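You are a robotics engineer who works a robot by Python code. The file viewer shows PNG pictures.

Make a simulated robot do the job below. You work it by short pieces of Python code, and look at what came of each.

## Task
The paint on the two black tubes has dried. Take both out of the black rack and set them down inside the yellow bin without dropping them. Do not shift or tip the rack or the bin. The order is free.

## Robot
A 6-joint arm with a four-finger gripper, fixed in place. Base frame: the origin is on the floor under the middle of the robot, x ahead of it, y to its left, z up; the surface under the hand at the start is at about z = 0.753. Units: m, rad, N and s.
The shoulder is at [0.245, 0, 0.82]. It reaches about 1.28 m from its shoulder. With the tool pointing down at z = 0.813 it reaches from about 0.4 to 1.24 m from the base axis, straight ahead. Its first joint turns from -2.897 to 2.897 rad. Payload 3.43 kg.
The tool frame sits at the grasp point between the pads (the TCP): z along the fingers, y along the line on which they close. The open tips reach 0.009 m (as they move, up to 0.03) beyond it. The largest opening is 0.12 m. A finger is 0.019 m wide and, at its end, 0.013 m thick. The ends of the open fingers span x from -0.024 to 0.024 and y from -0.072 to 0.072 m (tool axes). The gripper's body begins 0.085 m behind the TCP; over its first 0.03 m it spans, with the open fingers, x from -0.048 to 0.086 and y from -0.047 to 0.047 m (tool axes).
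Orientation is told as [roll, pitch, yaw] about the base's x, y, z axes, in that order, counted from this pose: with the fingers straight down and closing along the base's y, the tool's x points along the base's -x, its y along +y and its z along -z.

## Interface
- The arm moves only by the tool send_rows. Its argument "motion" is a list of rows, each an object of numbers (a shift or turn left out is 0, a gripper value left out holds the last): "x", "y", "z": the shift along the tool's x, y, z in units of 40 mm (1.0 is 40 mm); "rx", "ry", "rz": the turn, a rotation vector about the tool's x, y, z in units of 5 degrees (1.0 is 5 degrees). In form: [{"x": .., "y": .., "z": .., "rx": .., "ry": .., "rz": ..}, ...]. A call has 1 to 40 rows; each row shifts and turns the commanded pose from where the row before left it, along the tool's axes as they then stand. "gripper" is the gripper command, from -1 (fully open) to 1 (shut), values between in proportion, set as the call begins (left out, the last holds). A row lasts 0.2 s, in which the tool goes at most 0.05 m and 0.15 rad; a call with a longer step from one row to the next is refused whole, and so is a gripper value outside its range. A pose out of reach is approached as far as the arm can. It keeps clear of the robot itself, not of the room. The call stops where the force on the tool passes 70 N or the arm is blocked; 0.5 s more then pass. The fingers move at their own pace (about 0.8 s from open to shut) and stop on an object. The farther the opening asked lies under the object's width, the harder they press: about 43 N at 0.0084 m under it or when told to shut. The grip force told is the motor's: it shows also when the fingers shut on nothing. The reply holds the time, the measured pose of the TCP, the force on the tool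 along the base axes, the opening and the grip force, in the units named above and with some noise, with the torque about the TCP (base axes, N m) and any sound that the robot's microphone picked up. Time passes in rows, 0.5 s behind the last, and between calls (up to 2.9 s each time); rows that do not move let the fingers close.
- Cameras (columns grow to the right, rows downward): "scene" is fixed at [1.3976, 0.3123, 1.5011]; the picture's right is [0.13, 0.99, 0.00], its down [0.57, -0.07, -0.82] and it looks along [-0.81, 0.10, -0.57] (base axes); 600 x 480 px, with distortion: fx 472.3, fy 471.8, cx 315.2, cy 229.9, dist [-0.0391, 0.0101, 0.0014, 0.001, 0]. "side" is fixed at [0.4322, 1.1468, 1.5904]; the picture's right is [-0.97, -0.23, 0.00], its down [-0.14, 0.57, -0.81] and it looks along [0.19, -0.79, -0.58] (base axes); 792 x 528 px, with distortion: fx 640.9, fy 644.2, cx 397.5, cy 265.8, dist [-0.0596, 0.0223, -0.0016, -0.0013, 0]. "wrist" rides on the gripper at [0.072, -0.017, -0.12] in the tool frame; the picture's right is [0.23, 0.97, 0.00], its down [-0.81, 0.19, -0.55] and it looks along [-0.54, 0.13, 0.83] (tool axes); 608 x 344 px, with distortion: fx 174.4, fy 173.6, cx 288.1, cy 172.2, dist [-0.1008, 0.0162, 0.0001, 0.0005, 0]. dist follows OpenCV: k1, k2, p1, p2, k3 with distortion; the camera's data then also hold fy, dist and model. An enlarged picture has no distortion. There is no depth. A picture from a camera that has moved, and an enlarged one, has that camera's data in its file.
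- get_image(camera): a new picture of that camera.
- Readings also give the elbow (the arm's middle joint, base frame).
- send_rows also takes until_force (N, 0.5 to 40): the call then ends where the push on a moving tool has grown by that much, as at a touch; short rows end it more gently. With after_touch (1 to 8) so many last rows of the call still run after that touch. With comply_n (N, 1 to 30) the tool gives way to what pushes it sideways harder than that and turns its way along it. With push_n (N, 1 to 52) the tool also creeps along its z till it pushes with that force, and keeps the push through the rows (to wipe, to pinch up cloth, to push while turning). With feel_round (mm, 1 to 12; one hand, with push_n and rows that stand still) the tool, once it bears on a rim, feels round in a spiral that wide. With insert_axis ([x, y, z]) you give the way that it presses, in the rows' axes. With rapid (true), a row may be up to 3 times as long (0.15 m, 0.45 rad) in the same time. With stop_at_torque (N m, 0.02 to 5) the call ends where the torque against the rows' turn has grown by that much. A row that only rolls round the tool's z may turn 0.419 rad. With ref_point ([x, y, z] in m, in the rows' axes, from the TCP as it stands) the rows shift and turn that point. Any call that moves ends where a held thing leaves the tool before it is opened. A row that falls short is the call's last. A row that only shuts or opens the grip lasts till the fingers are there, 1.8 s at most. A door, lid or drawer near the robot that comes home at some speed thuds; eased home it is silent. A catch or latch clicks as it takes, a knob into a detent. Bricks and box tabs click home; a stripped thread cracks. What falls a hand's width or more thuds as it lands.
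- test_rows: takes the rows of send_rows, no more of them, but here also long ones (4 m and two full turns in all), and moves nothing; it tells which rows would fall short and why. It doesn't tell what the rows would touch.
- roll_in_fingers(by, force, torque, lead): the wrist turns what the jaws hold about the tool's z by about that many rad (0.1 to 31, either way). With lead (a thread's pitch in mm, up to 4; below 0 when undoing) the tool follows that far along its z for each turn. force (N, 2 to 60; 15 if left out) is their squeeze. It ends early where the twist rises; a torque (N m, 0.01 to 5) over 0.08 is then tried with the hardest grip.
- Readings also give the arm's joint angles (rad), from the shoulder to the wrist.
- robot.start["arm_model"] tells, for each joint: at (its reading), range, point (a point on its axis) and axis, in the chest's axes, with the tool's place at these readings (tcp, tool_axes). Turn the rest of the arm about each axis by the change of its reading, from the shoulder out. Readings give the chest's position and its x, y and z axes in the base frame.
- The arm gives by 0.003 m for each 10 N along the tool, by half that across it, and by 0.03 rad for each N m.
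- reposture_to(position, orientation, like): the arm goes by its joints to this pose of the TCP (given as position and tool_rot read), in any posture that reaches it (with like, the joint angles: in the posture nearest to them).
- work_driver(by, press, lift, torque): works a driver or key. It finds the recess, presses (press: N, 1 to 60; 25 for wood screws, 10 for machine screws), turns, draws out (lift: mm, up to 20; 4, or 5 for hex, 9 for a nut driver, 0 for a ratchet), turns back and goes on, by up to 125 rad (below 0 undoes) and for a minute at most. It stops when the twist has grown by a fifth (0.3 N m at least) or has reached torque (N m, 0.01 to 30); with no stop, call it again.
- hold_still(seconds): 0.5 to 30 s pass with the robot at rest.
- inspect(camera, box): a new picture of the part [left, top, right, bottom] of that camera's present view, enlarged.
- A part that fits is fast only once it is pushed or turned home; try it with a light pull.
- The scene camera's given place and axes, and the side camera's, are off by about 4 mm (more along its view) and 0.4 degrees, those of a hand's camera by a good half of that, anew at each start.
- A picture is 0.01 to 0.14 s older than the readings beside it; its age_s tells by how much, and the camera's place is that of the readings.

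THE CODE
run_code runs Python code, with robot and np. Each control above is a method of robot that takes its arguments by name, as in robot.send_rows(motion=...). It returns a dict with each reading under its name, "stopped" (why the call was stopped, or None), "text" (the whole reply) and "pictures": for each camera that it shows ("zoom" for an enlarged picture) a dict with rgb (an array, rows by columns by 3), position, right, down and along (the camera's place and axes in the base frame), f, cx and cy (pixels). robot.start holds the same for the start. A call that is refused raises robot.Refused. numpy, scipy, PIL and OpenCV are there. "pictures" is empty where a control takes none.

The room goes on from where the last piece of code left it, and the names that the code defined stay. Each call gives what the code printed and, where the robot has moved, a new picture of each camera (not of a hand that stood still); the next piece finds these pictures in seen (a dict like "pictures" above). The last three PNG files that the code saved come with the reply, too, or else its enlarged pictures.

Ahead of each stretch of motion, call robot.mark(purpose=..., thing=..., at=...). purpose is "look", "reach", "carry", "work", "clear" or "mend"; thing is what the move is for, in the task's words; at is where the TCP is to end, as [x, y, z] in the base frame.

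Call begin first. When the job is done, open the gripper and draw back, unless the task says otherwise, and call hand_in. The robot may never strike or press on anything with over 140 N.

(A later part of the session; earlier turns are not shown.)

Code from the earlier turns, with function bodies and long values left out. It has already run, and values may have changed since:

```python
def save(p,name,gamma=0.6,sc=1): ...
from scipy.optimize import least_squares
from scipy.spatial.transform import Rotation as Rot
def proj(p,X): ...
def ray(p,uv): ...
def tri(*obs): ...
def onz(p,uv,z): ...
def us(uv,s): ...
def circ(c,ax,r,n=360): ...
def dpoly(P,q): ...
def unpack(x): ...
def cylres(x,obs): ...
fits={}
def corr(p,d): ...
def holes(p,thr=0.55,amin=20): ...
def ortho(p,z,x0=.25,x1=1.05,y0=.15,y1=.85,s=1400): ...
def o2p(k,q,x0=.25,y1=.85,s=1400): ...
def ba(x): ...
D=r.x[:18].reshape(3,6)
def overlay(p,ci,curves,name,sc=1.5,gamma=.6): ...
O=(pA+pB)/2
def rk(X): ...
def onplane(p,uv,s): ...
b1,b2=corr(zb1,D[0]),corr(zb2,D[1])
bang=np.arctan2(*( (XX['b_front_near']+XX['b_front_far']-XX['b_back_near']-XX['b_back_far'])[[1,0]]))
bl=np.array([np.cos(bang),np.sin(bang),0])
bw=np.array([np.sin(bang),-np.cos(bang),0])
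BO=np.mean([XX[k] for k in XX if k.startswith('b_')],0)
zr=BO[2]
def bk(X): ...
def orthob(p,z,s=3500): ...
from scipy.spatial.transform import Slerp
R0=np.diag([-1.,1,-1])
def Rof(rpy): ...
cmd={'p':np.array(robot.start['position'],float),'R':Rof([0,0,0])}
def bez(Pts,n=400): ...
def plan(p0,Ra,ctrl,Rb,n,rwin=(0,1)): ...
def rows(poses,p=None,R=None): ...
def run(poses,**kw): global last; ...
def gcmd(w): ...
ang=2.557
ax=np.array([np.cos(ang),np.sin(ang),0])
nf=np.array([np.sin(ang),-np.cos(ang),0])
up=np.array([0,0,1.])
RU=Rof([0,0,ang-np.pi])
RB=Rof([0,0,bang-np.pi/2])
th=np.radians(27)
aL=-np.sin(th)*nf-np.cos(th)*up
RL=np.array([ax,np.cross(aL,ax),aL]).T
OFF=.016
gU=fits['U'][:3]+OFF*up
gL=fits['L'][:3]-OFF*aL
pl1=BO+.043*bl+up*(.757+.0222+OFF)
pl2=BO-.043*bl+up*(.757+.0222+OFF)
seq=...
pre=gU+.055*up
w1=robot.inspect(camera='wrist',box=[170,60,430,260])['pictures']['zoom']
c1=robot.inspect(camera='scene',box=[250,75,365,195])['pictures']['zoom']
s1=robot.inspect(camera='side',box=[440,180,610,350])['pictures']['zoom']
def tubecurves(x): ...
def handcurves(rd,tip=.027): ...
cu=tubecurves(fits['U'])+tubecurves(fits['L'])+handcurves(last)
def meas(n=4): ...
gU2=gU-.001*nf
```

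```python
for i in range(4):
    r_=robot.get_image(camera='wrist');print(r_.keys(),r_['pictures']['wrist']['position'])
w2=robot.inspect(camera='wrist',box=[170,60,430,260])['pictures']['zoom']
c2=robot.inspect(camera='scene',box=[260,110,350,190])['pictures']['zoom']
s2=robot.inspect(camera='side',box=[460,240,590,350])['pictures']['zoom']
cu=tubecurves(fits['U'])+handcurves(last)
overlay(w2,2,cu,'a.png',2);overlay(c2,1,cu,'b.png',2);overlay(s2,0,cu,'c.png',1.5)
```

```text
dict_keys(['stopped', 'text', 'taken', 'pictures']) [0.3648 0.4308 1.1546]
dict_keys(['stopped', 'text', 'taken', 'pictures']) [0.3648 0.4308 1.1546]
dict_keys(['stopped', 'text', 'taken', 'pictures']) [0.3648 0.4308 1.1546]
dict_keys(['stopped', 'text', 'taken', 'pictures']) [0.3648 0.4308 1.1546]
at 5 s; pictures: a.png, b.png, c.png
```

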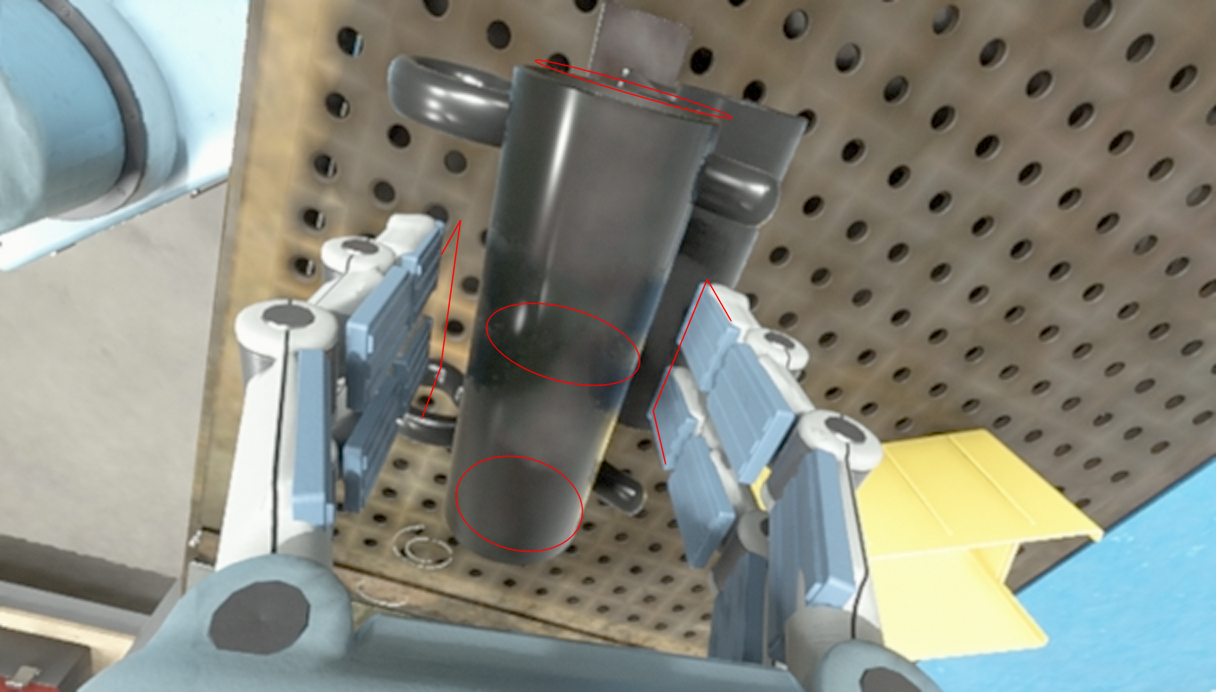

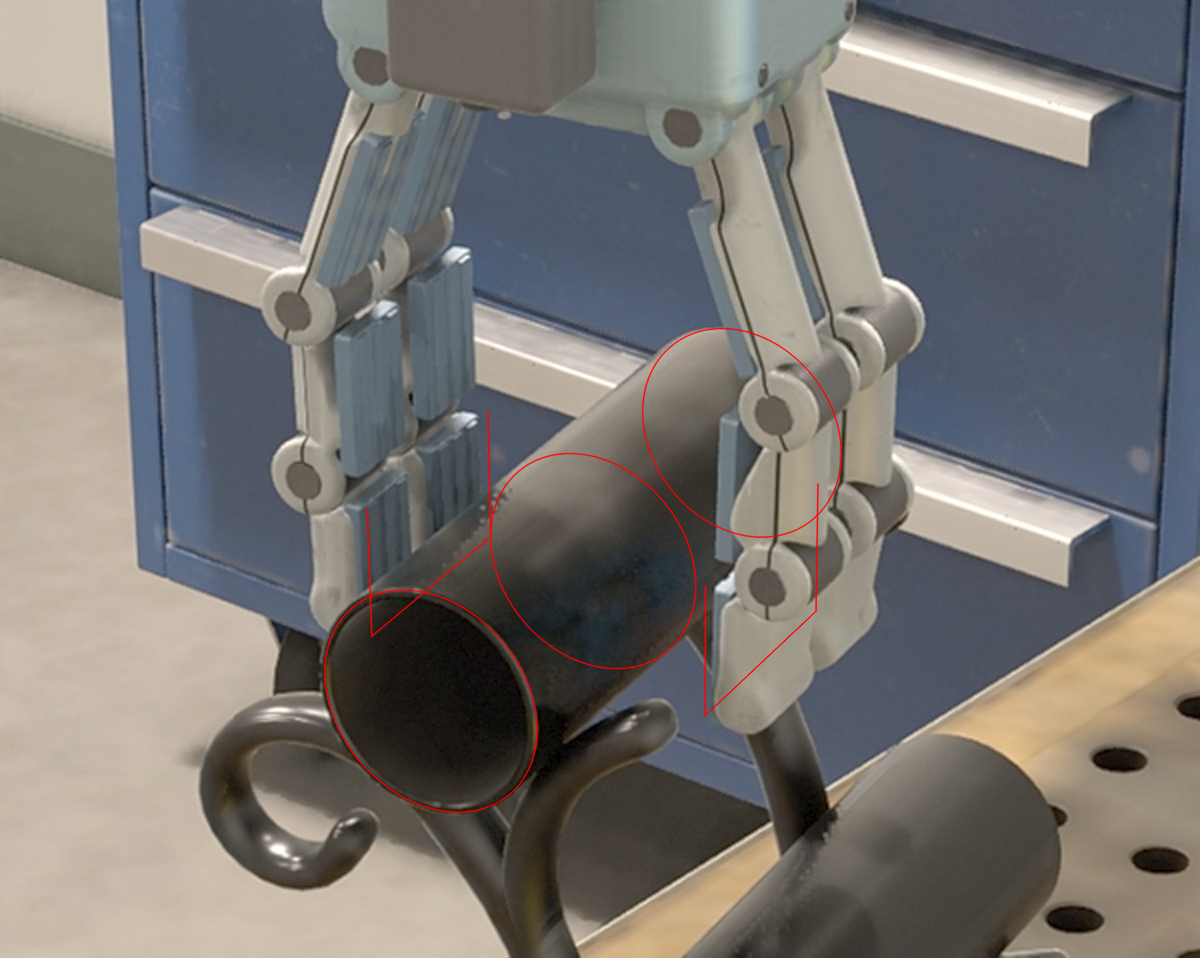

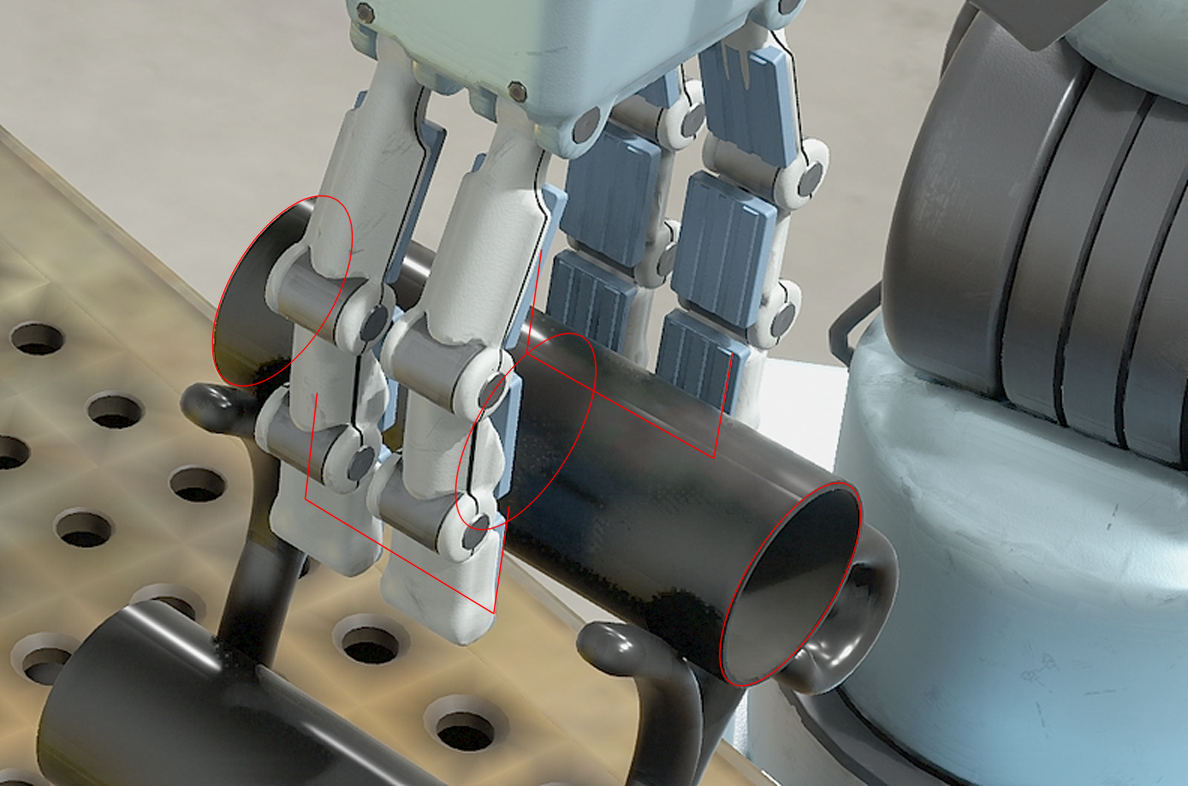

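```python
cmd['p']=gU2+(pre-np.array([0.4298,0.4078,1.0922]))   # back to the pure commanded chain
run([(cmd['p'],cmd['R'])],gripper=gcmd(.033))
```

```text
time: 5.9
position: [0.4325, 0.4063, 1.0354]
tool_rot: [0.0, 0.003, -0.584]
wrist_force: [-1.3, -0.8, 0.3]
mean force: [-0.52, -1.2, 0.94]
torque: [0.02, -0.02, 0.0]
grip_width: 0.0441
grip_force: 42.8
joint angles: [-1.171, -0.204, 0.0, 1.627, -0.009, 1.564, 1.756]
elbow: [0.2032, -0.0904, 1.3066]
joints allow a turn about the tool's z of: [1.222, -4.712]
chest position: [0.2557, 0.0006, 0.8157]
chest axes: [[0.9999, 0.0001, -0.0132], [-0.0001, 1.0, 0.0], [0.0132, 0.0, 0.9999]]
cmd [0.4343 0.4055 1.0324] err [-0.0018  0.0008  0.003 ] [0.0017 0.0025 0.0006]
at 6 s; pictures: scene, wrist, side
```

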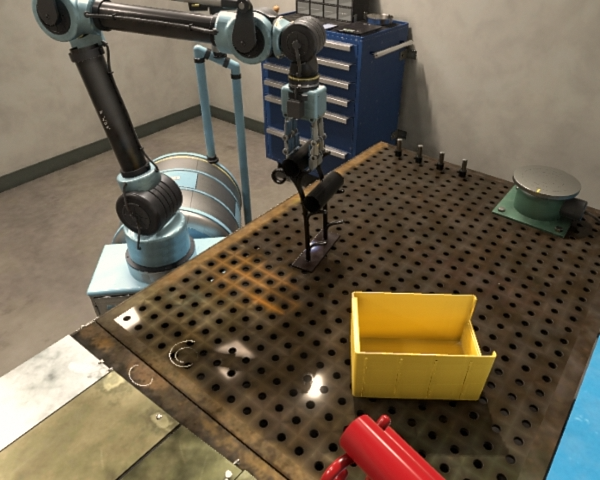

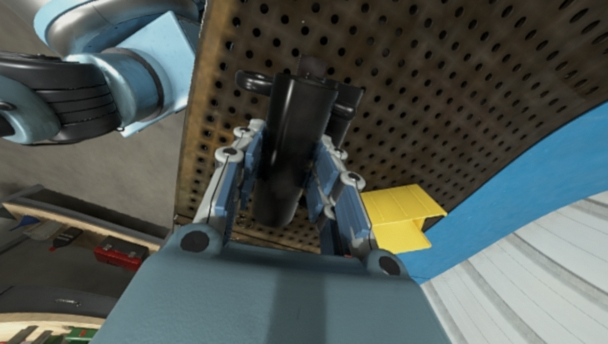

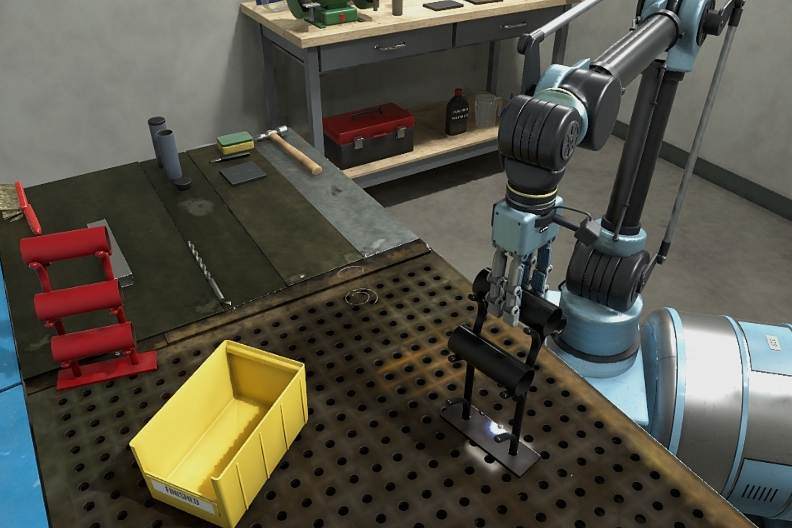

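```python
cmd['p']=cmd['p']+np.array([-.0015,.001,.0022])
robot.mark(purpose='carry',thing='upper black tube',at=pl1.tolist())
run(plan(cmd['p'],cmd['R'],[cmd['p']+.048*up],RU,4))
f=np.array(last['wrist_force'])
if last['stopped'] is None and np.linalg.norm(f)<4.5 and last['grip_width']>.04:
    a1=pl1+.14*up
    run(plan(cmd['p'],cmd['R'],[cmd['p']+np.array([.12,.06,.03]),a1+.16*up,a1],RB,16,(.1,.9)))
w3=robot.inspect(camera='wrist',box=[150,30,450,270])['pictures']['zoom']
c3=robot.inspect(camera='scene',box=[340,230,520,400])['pictures']['zoom']
s3=robot.inspect(camera='side',box=[100,320,330,520])['pictures']['zoom']
def held(rd):
    p=np.array(rd['position']);R=Rof(rd['tool_rot']);c=p+OFF*R[:,2]
    return [circ(c+s*R[:,0]*.0641,R[:,0],.0222) for s in(-1,1)]
def rect(w,l,z): return np.array([BO+a*w*bw+b*l*bl+z*up for a,b in((-1,-1),(1,-1),(1,1),(-1,1),(-1,-1))])
bincur=[rect(.0725,.116,zr),rect(.07,.1125,.757)]
cu=held(last)+bincur
overlay(w3,2,cu,'a.png',2,.8);overlay(c3,1,cu,'b.png',2,.8);overlay(s3,0,cu,'c.png',1.5,.8)
```

```text
time: 7.1
position: [0.4328, 0.4066, 1.0819]
tool_rot: [0.002, 0.003, -0.584]
wrist_force: [0.6, -0.9, -2.8]
torque: [0.01, 0.01, 0.01]
grip_width: 0.0441
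grip_force: 42.8
joint angles: [-1.173, -0.204, 0.0, 1.518, -0.009, 1.564, 1.758]
elbow: [0.2032, -0.0904, 1.3066]
joints allow a turn about the tool's z of: [1.222, -4.712]
chest position: [0.2558, 0.0007, 0.8156]
chest axes: [[0.9999, 0.0001, -0.0133], [-0.0001, 1.0, -0.0001], [0.0133, 0.0001, 0.9999]]
cmd [0.4328 0.4065 1.0826] err [-0.      0.0001 -0.0007] [0.0033 0.0014 0.0006]
Traceback (most recent call last):
  File "code15", line 8, in <module>
    run(plan(cmd['p'],cmd['R'],[cmd['p']+np.array([.12,.06,.03]),a1+.16*up,a1],RB,16,(.1,.9)))
    ~~~^^^^^^^^^^^^^^^^^^^^^^^^^^^^^^^^^^^^^^^^^^^^^^^^^^^^^^^^^^^^^^^^^^^^^^^^^^^^^^^^^^^^^^^
  File "code10", line 27, in run
    last=robot.send_rows(motion=rows(poses),**kw)
Refused: row 8 steps farther than a row can; nothing moved
at 7 s; pictures: scene, wrist, side
```

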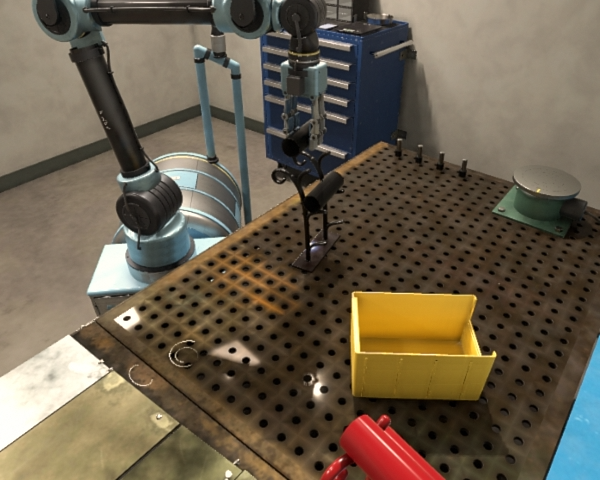

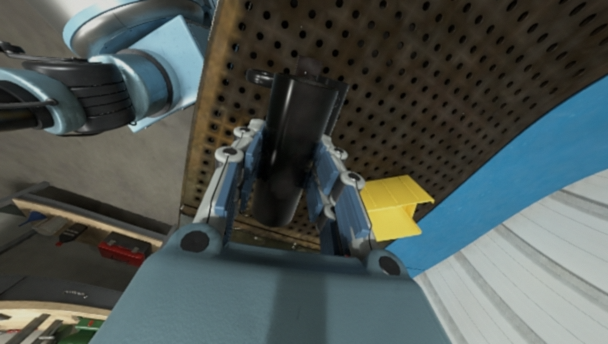

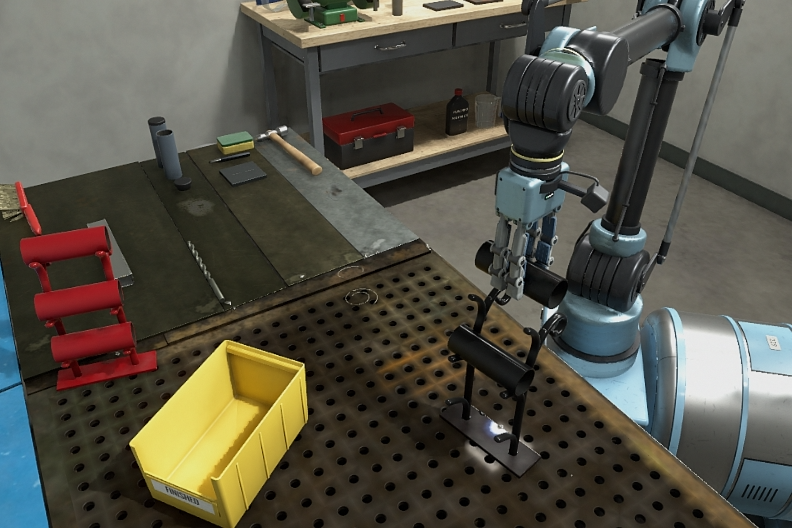

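```python
run(plan(cmd['p'],cmd['R'],[cmd['p']+np.array([.12,.06,.03]),a1+.16*up,a1],RB,18,(.1,.9)))
w3=robot.inspect(camera='wrist',box=[150,30,450,270])['pictures']['zoom']
c3=robot.inspect(camera='scene',box=[340,230,520,400])['pictures']['zoom']
s3=robot.inspect(camera='side',box=[100,320,330,520])['pictures']['zoom']
def held(rd):
    p=np.array(rd['position']);R=Rof(rd['tool_rot']);c=p+OFF*R[:,2]
    return [circ(c+s*R[:,0]*.0641,R[:,0],.0222) for s in(-1,1)]
def rect(w,l,z): return np.array([BO+a*w*bw+b*l*bl+z*up for a,b in((-1,-1),(1,-1),(1,1),(-1,1),(-1,-1))])
bincur=[rect(.0725,.116,zr),rect(.07,.1125,.757)]
cu=held(last)+bincur
overlay(w3,2,cu,'a.png',2,.8);overlay(c3,1,cu,'b.png',2,.8);overlay(s3,0,cu,'c.png',1.5,.8)
```

```text
time: 11.3
position: [0.8422, 0.6137, 0.9363]
tool_rot: [0.007, 0.0, -0.152]
wrist_force: [1.0, -0.1, -2.1]
torque: [-0.01, 0.0, -0.03]
grip_width: 0.0441
grip_force: 42.8
joint angles: [-0.813, 0.653, 0.0, 1.628, -0.009, 1.555, 0.965]
elbow: [0.4486, 0.2179, 1.2167]
joints allow a turn about the tool's z of: [1.92, -3.84]
chest position: [0.2559, 0.0007, 0.8156]
chest axes: [[0.9999, 0.0001, -0.0135], [-0.0001, 1.0, -0.0001], [0.0135, 0.0001, 0.9999]]
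cmd [0.8403 0.6143 0.9352] err [ 0.0019 -0.0006  0.0011] [ 0.0069 -0.0011  0.0024]
at 11 s; pictures: scene, wrist, side, a.png, b.png, c.png
```

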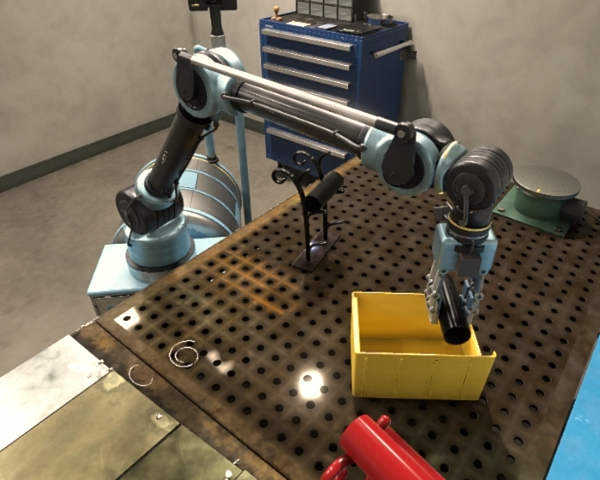

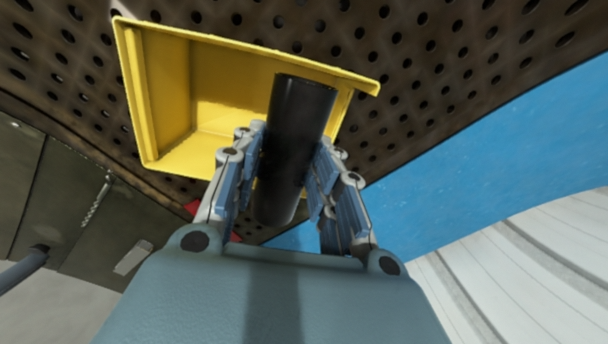

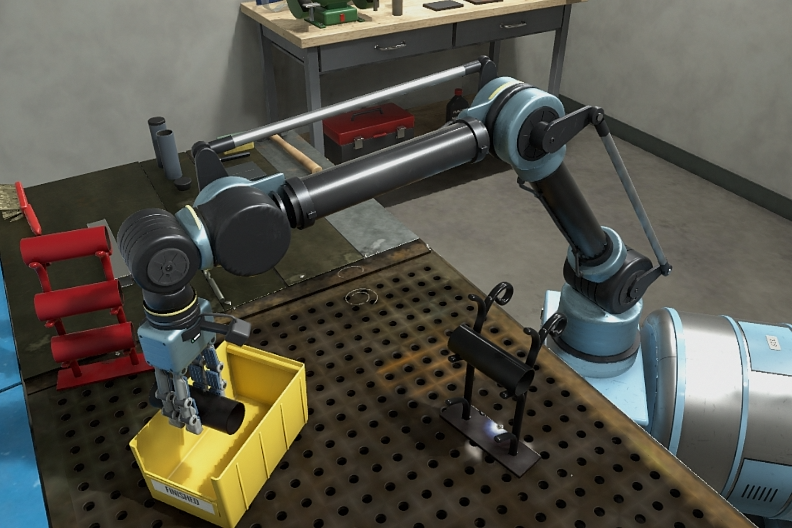

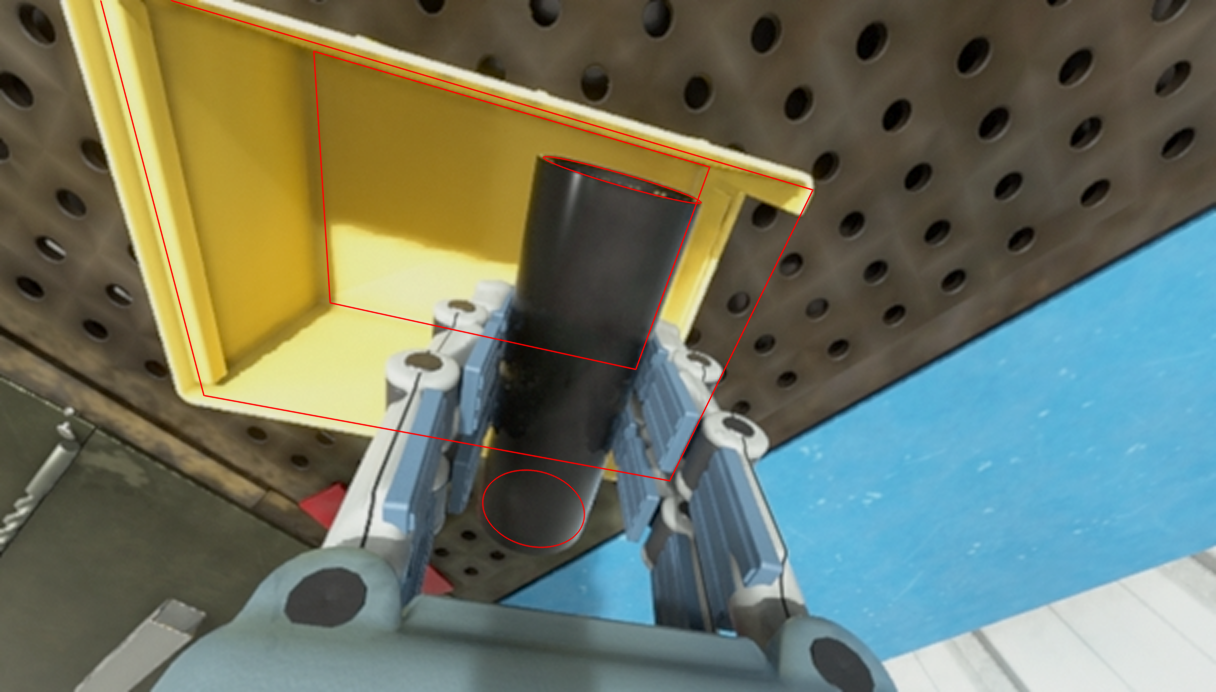

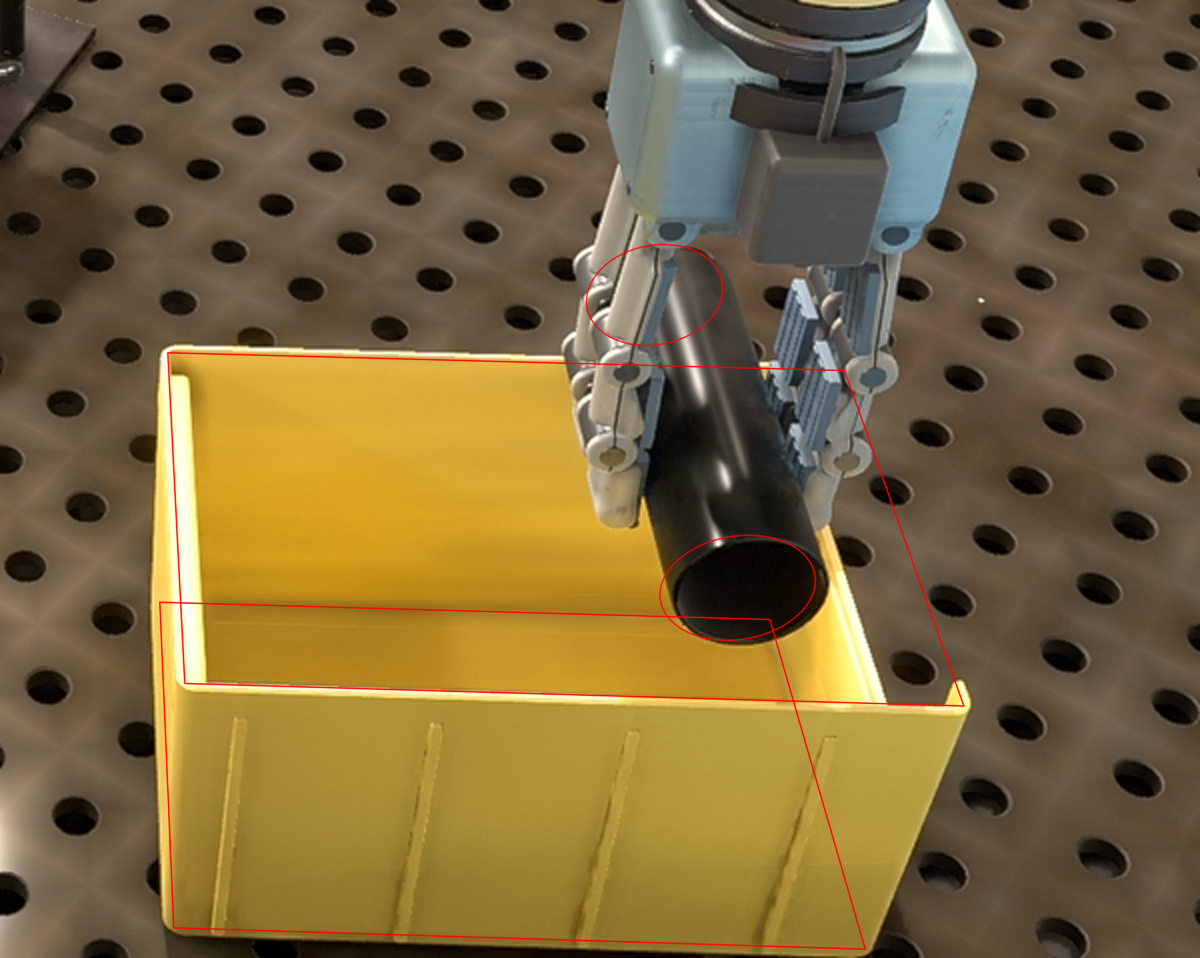

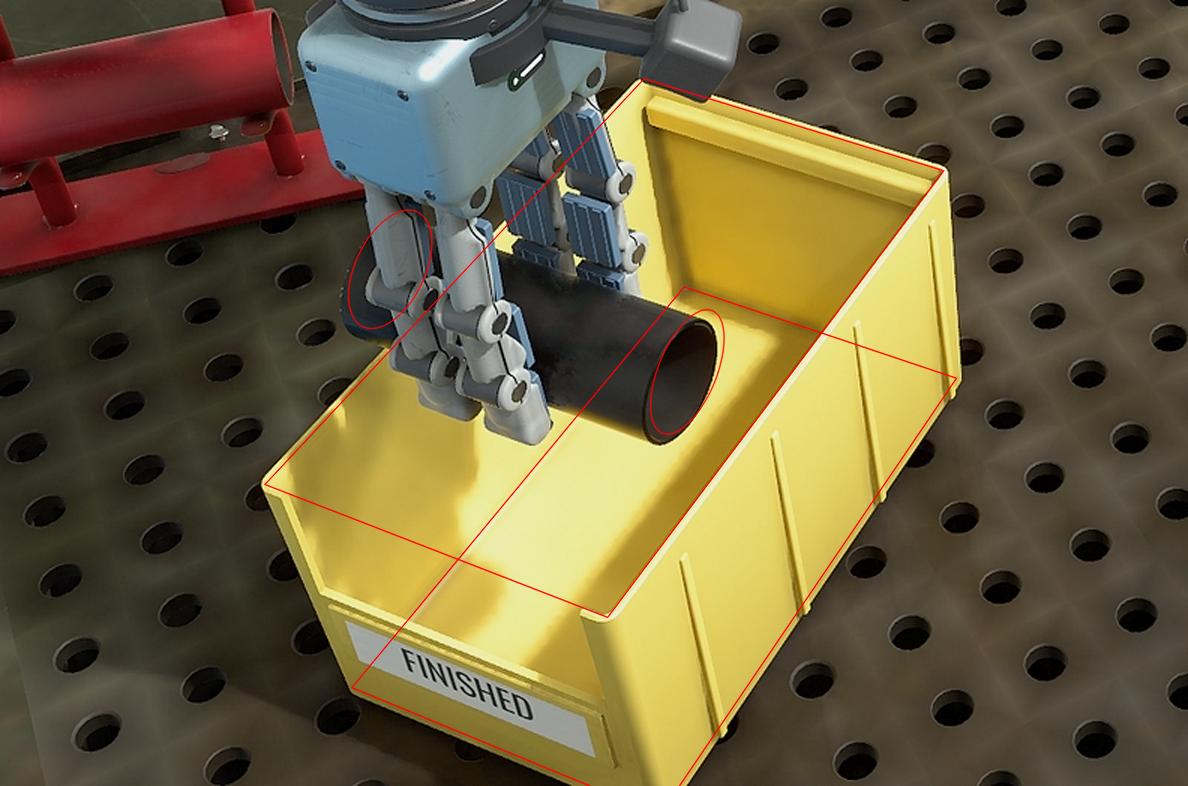

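```python
o=[(corr(s3,D[0]),1.5,[(340,305),(348,330),(348,270)],[(700,319),(716,335),(713,380),(692,422),(660,444),(643,425),(648,380),(672,337)],[]),
(corr(c3,D[1]),2,[(673,598),(695,558),(755,538),(810,553),(828,583),(805,625),(745,645),(692,630)],[(700,249),(725,268)],[(750,335),(815,530),(660,540)])]
x=np.r_[np.array(last['position'])+[0,.003,-OFF],bang+np.pi/2,.128,.0222,0]
rr=least_squares(cylres,x,args=(o,),x_scale=[.01,.01,.01,.1,.01,.01,.1])
print(rr.x,np.sqrt(np.mean(rr.fun**2)),bk(rr.x[:3]),bang+np.pi/2,bk(cmd['p']))
```

```text
[0.8431 0.6179 0.9193 2.9883 0.1284 0.0223 0.0013] 0.3592456585277445 [0.0022 0.047  0.9193] 2.987184621388992 [-0.      0.043   0.9352]
at 11 s; pictures: none, as the robot has not moved
```

```python
p0=cmd['p'].copy();sh=-.0022*bw-.002*bl
run(plan(p0,cmd['R'],[p0+sh-.02*up,p0+sh-.06*up,p0+sh-.132*up],RB,9))
if last['stopped'] is None and np.linalg.norm(np.array(last['wrist_force'])-[0,0,-2.3])<2.5:
    p1=cmd['p'].copy()
    run([(p1-.0012*i*up,RB) for i in range(1,13)],until_force=2.5)
s4=robot.inspect(camera='side',box=[100,320,330,520])['pictures']['zoom']
w4=robot.inspect(camera='wrist',box=[150,30,450,270])['pictures']['zoom']
```

```text
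time: 13.6
position: [0.8393, 0.614, 0.8039]
tool_rot: [0.005, -0.002, -0.152]
wrist_force: [0.0, 0.7, -2.7]
torque: [-0.02, 0.01, 0.0]
grip_width: 0.0441
grip_force: 43.3
joint angles: [-0.813, 0.709, 0.0, 1.894, -0.009, 1.555, 0.965]
elbow: [0.4683, 0.2356, 1.1962]
joints allow a turn about the tool's z of: [1.92, -3.84]
chest position: [0.2559, 0.0007, 0.8156]
chest axes: [[0.9999, 0.0, -0.0135], [0.0, 1.0, -0.0001], [0.0135, 0.0001, 0.9999]]
cmd [0.8378 0.6127 0.8032] err [0.0015 0.0013 0.0007] [ 0.0046 -0.0027  0.0024]
time: 15.3
position: [0.8398, 0.6141, 0.8001]
tool_rot: [0.006, -0.001, -0.151]
wrist_force: [-0.9, 0.0, -2.1]
torque: [0.05, 0.06, -0.02]
grip_width: 0.0441
grip_force: 42.8
joint angles: [-0.813, 0.712, 0.0, 1.901, -0.007, 1.555, 0.965]
elbow: [0.469, 0.2355, 1.1985]
joints allow a turn about the tool's z of: [1.92, -3.84]
chest position: [0.2559, 0.0007, 0.8156]
chest axes: [[0.9999, 0.0, -0.0134], [0.0, 1.0, -0.0001], [0.0134, 0.0001, 0.9999]]
stopped in row 6: the force on the tool changed by as much as was asked; the commanded pose now lies on the row's line, as far along as the tool got
cmd [0.8378 0.6127 0.7888] err [0.002  0.0014 0.0113] [ 0.0058 -0.0019  0.0034]
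at 15 s; pictures: scene, wrist, side, 046_zoom.png, 047_zoom.png
```

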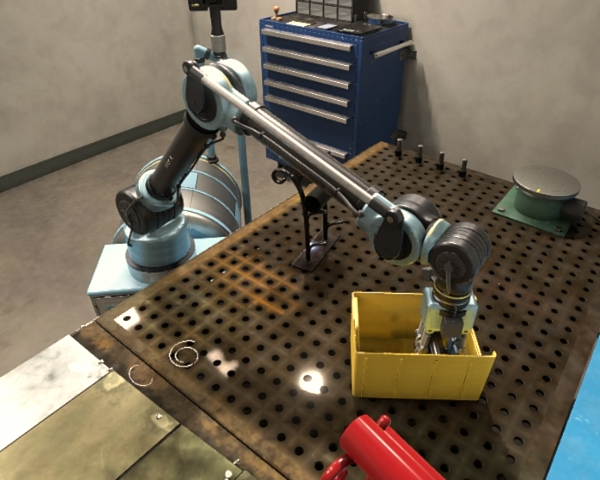

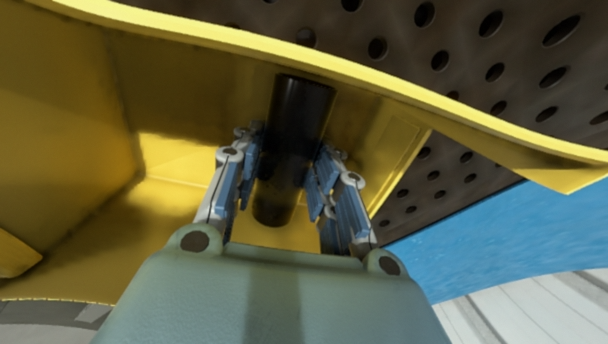

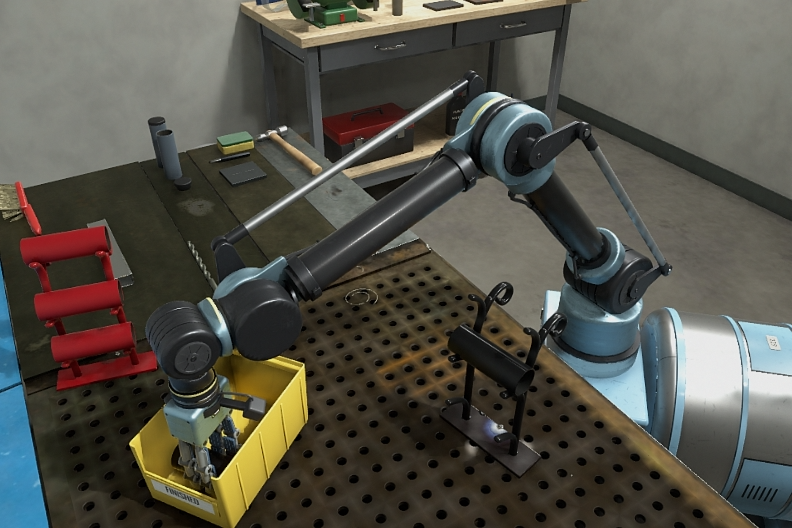

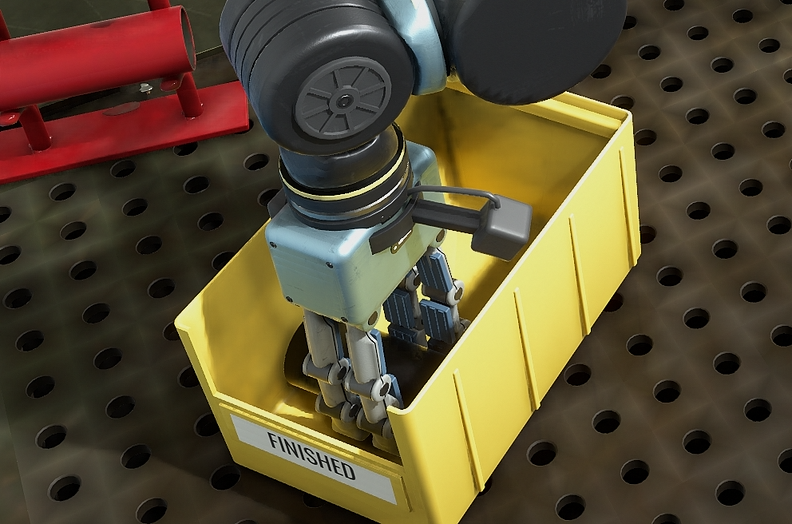

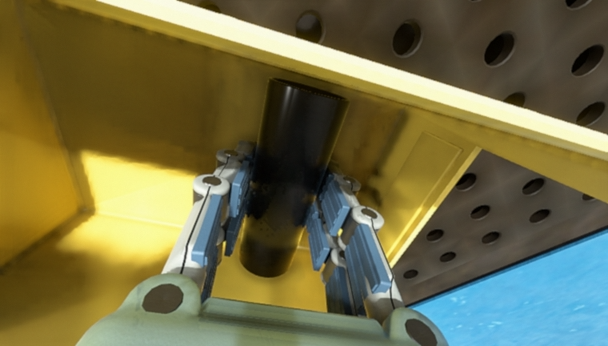

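```python
h=robot.hold_still(seconds=0.6);print(h['text'])
w4=robot.inspect(camera='wrist',box=[215,55,385,240])['pictures']['zoom']
s4=robot.inspect(camera='side',box=[150,385,280,505])['pictures']['zoom']
overlay(w4,2,bincur,'a.png',2,.6);overlay(s4,0,bincur,'b.png',1.5,.7)
print(tri((corr(w3,D[2]),us((327,305),2)),(b1,us((665,266),1.5))))
```

```text
time: 15.9
position: [0.8398, 0.614, 0.8001]
tool_rot: [0.006, -0.001, -0.151]
wrist_force: [-0.8, -0.2, -1.9]
mean force: [-0.12, 0.56, -1.79]
torque: [0.0, 0.05, 0.02]
grip_width: 0.0441
grip_force: 42.5
joint angles: [-0.813, 0.712, 0.0, 1.901, -0.007, 1.555, 0.965]
elbow: [0.469, 0.2355, 1.1985]
chest position: [0.2559, 0.0007, 0.8156]
chest axes: [[0.9999, 0.0, -0.0134], [0.0, 1.0, -0.0001], [0.0134, 0.0001, 0.9999]]
(array([0.8924, 0.4399, 0.7431]), [np.float64(0.0009087398770548908), np.float64(0.0009087398770555584)])
at 16 s; pictures: scene, wrist, side, a.png, b.png
```

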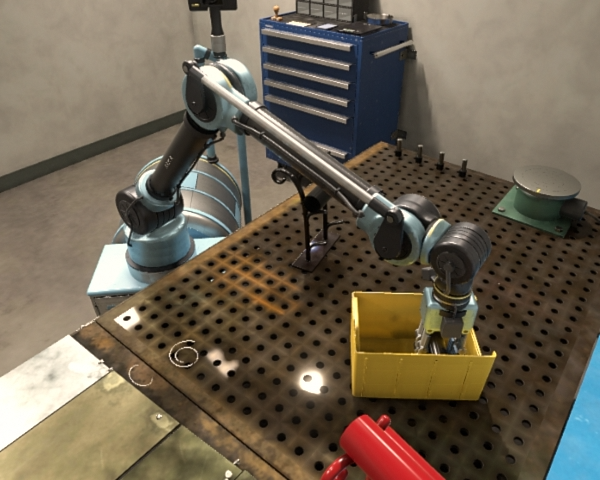

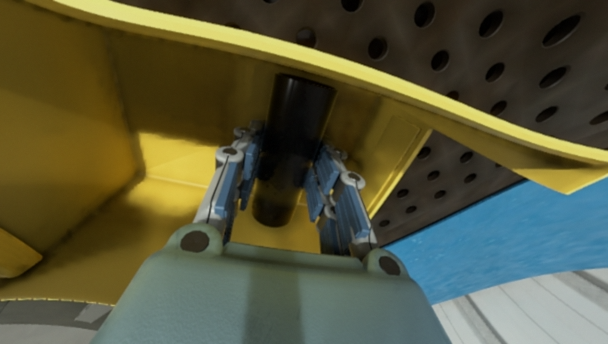

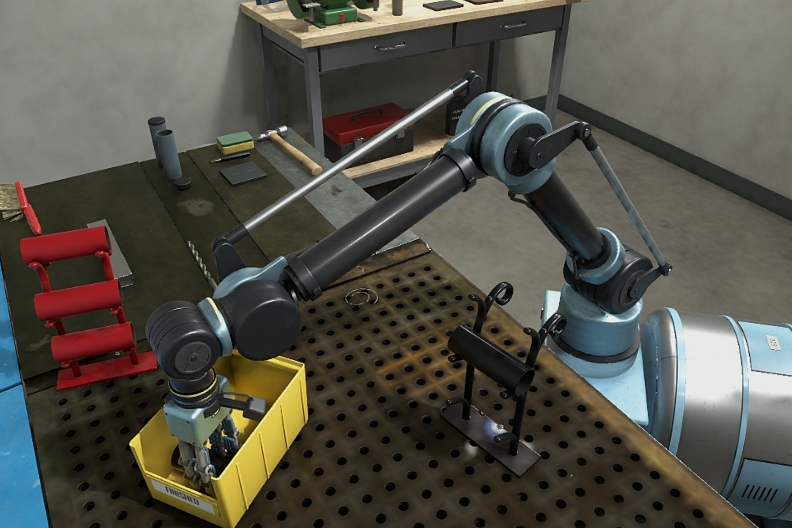

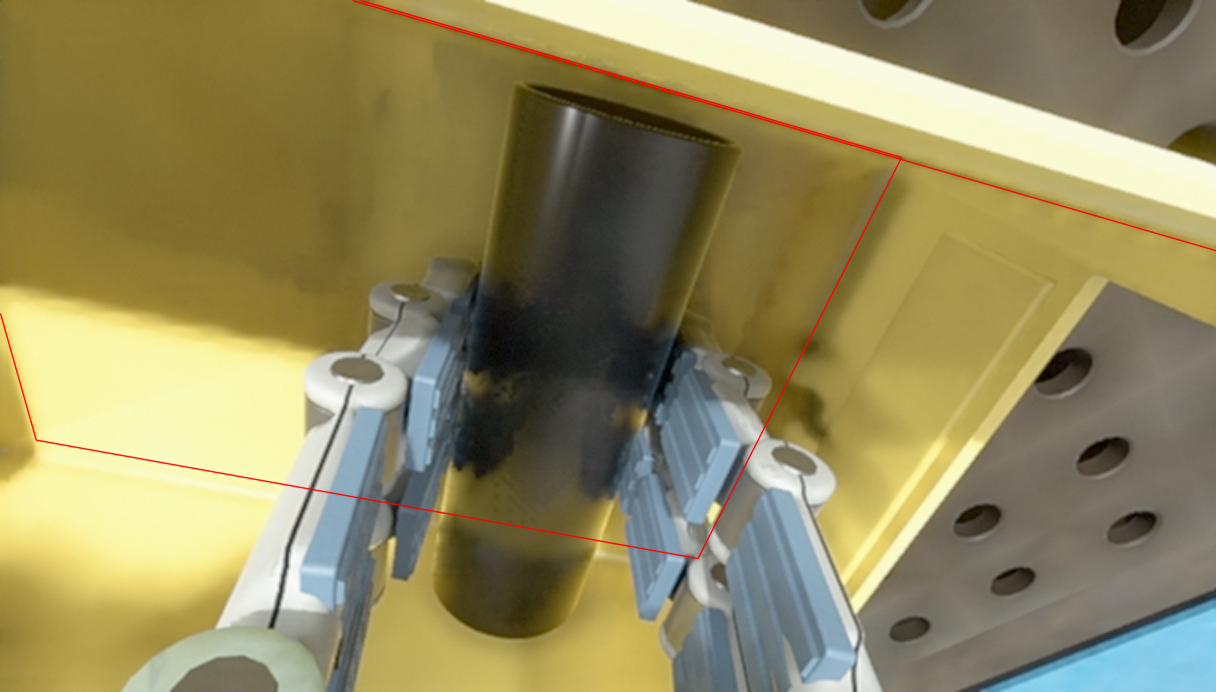

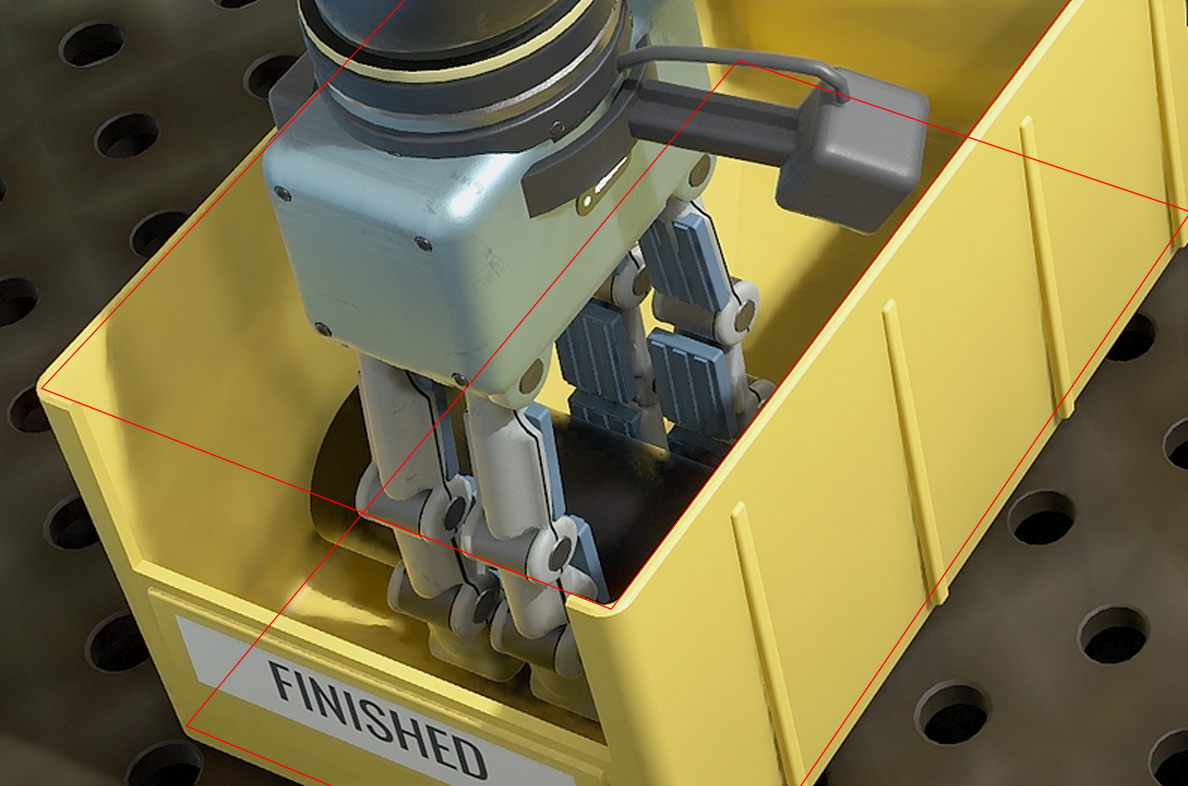

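```python
cmd['p']=np.r_[p1[:2],.7993]
run([(cmd['p']-.001*up,RB)])
```

```text
time: 16.4
position: [0.8382, 0.6141, 0.8]
tool_rot: [0.008, 0.001, -0.152]
wrist_force: [0.7, 0.4, -0.4]
torque: [0.02, 0.12, -0.01]
grip_width: 0.0441
grip_force: 42.9
joint angles: [-0.813, 0.712, 0.0, 1.902, -0.005, 1.557, 0.965]
elbow: [0.469, 0.2355, 1.1985]
joints allow a turn about the tool's z of: [1.92, -3.84]
chest position: [0.2559, 0.0007, 0.8156]
chest axes: [[0.9999, 0.0, -0.0134], [0.0, 1.0, -0.0001], [0.0134, 0.0001, 0.9999]]
cmd [0.8378 0.6127 0.7983] err [0.0004 0.0014 0.0017] [ 0.0081 -0.0002  0.0024]
at 16 s; pictures: scene, wrist, side
```

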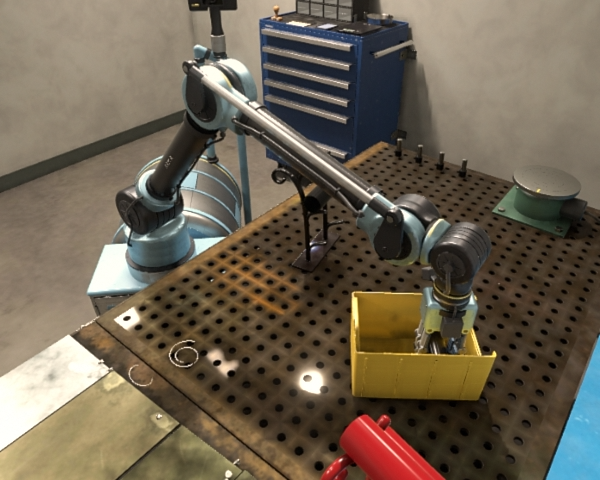

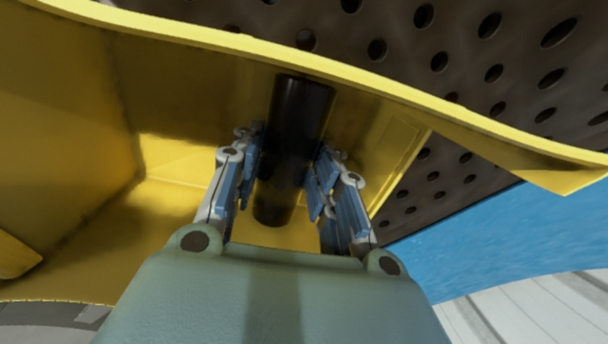

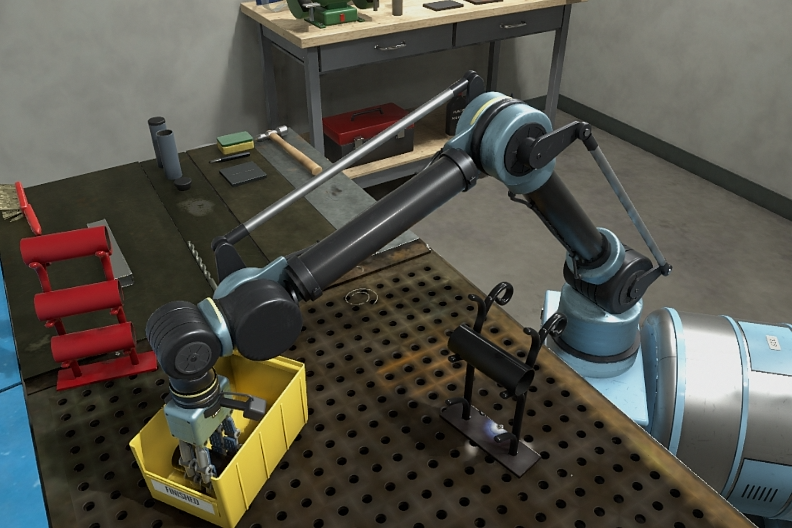

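```python
robot.mark(purpose='clear',thing='upper black tube',at=(cmd['p']+.14*up).tolist())
run([(cmd['p'],RB)],gripper=gcmd(.066))
prof=[[(0,.76),(-.002,.86),(-.008,.92),(-.019,.96),(-.036,.98),(-.06,.998),(-.089,.976)],[(-.019,.96),(-.018,.99),(-.005,1.01),(.008,1.017)],[(-.001,.888),(.012,.903),(.032,.914),(.0455,.921)]]
rp=[]
for s in(-.0555,.045):
    for pr in prof:
        pr=np.array(pr)
        for a,b in zip(pr[:-1],pr[1:]):
            for t in np.linspace(0,1,8): q=a+t*(b-a);rp.append(O+s*ax+q[0]*nf+q[1]*up)
for s in np.linspace(-.055,.045,20): rp.append(O+s*ax-.008*nf+.922*up)
rp=np.array(rp)
rim=np.vstack([np.linspace(a,b,40) for a,b in zip(rect(.074,.117,zr)[:-1],rect(.074,.117,zr)[1:])])
def boxd(P,lo,hi): return np.linalg.norm(np.maximum(np.maximum(np.array(lo)-P,P-np.array(hi)),0),axis=1).min()
def clear(poses,w,pts,tube=False):
    o=[]
    for p,R in poses:
        P=(pts-p)@R
        B=[((-.026,w/2,-.085),(.026,w/2+.023,.03)),((-.026,-w/2-.023,-.085),(.026,-w/2,.03)),((-.05,-.05,-.3),(.095,.05,-.1)),((-.048,-.047,-.1),(.03,.047,-.085))]
        d=min(boxd(P,*b) for b in B)
        if tube: d=np.hypot(np.maximum(abs(P[:,0])-.064,0),np.maximum(np.hypot(P[:,1],P[:,2]-OFF)-.0222,0)).min()
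        o.append(d)
    return np.round(np.array(o)*1000).astype(int)
preL=gL-.055*aL
pc=cmd['p']
path=plan(pc,RB,[pc+.15*up,pc+.2*up,pc+.24*up,pc+.28*up,preL-.13*aL,preL-.07*aL,preL],RL,24,(.2,.88))
print(clear(path,.066,rp));print(clear(path,.066,rim))
print([bk(p) for p,_ in path[:9]])
print(max(np.linalg.norm([r['x'],r['y'],r['z']])*.04 for r in rows(path)),max(np.linalg.norm([r['rx'],r['ry'],r['rz']])*.0873 for r in rows(path)))
```

```text
time: 17.1
position: [0.8405, 0.6143, 0.7992]
tool_rot: [0.004, 0.002, -0.151]
wrist_force: [-0.1, 0.9, 0.4]
mean force: [0.09, 0.11, 0.15]
torque: [0.0, 0.03, -0.01]
grip_width: 0.066
grip_force: 0.0
joint angles: [-0.813, 0.714, 0.0, 1.902, -0.003, 1.559, 0.965]
elbow: [0.469, 0.2355, 1.1985]
joints allow a turn about the tool's z of: [1.92, -3.84]
chest position: [0.2558, 0.0007, 0.8156]
chest axes: [[0.9999, 0.0, -0.0134], [0.0, 1.0, -0.0001], [0.0134, 0.0001, 0.9999]]
cmd [0.8378 0.6127 0.7983] err [0.0027 0.0016 0.0009] [0.0043 0.0014 0.0034]
[258 258 258 259 262 267 277 290 296 286 260 232 196 161 131 106  82  59
  40  28  23  23  22  22]
[ 20  20  20  20  20  20  23  50  84 112 129 139 146 158 173 190 207 222
 233 238 239 239 238 238]
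[array([-0.0022,  0.041 ,  0.801 ]), array([-0.0022,  0.041 ,  0.809 ]), array([-0.0022,  0.041 ,  0.8222]), array([-0.0022,  0.041 ,  0.8404]), array([-0.0022,  0.041 ,  0.8633]), array([-0.0023,  0.041 ,  0.8904]), array([-0.0027,  0.0408,  0.9213]), array([-0.0045,  0.04  ,  0.9554]), array([-0.0119,  0.0367,  0.9913])]
0.04101766595531069 0.09117877699736307
at 17 s; pictures: scene, wrist, side
```

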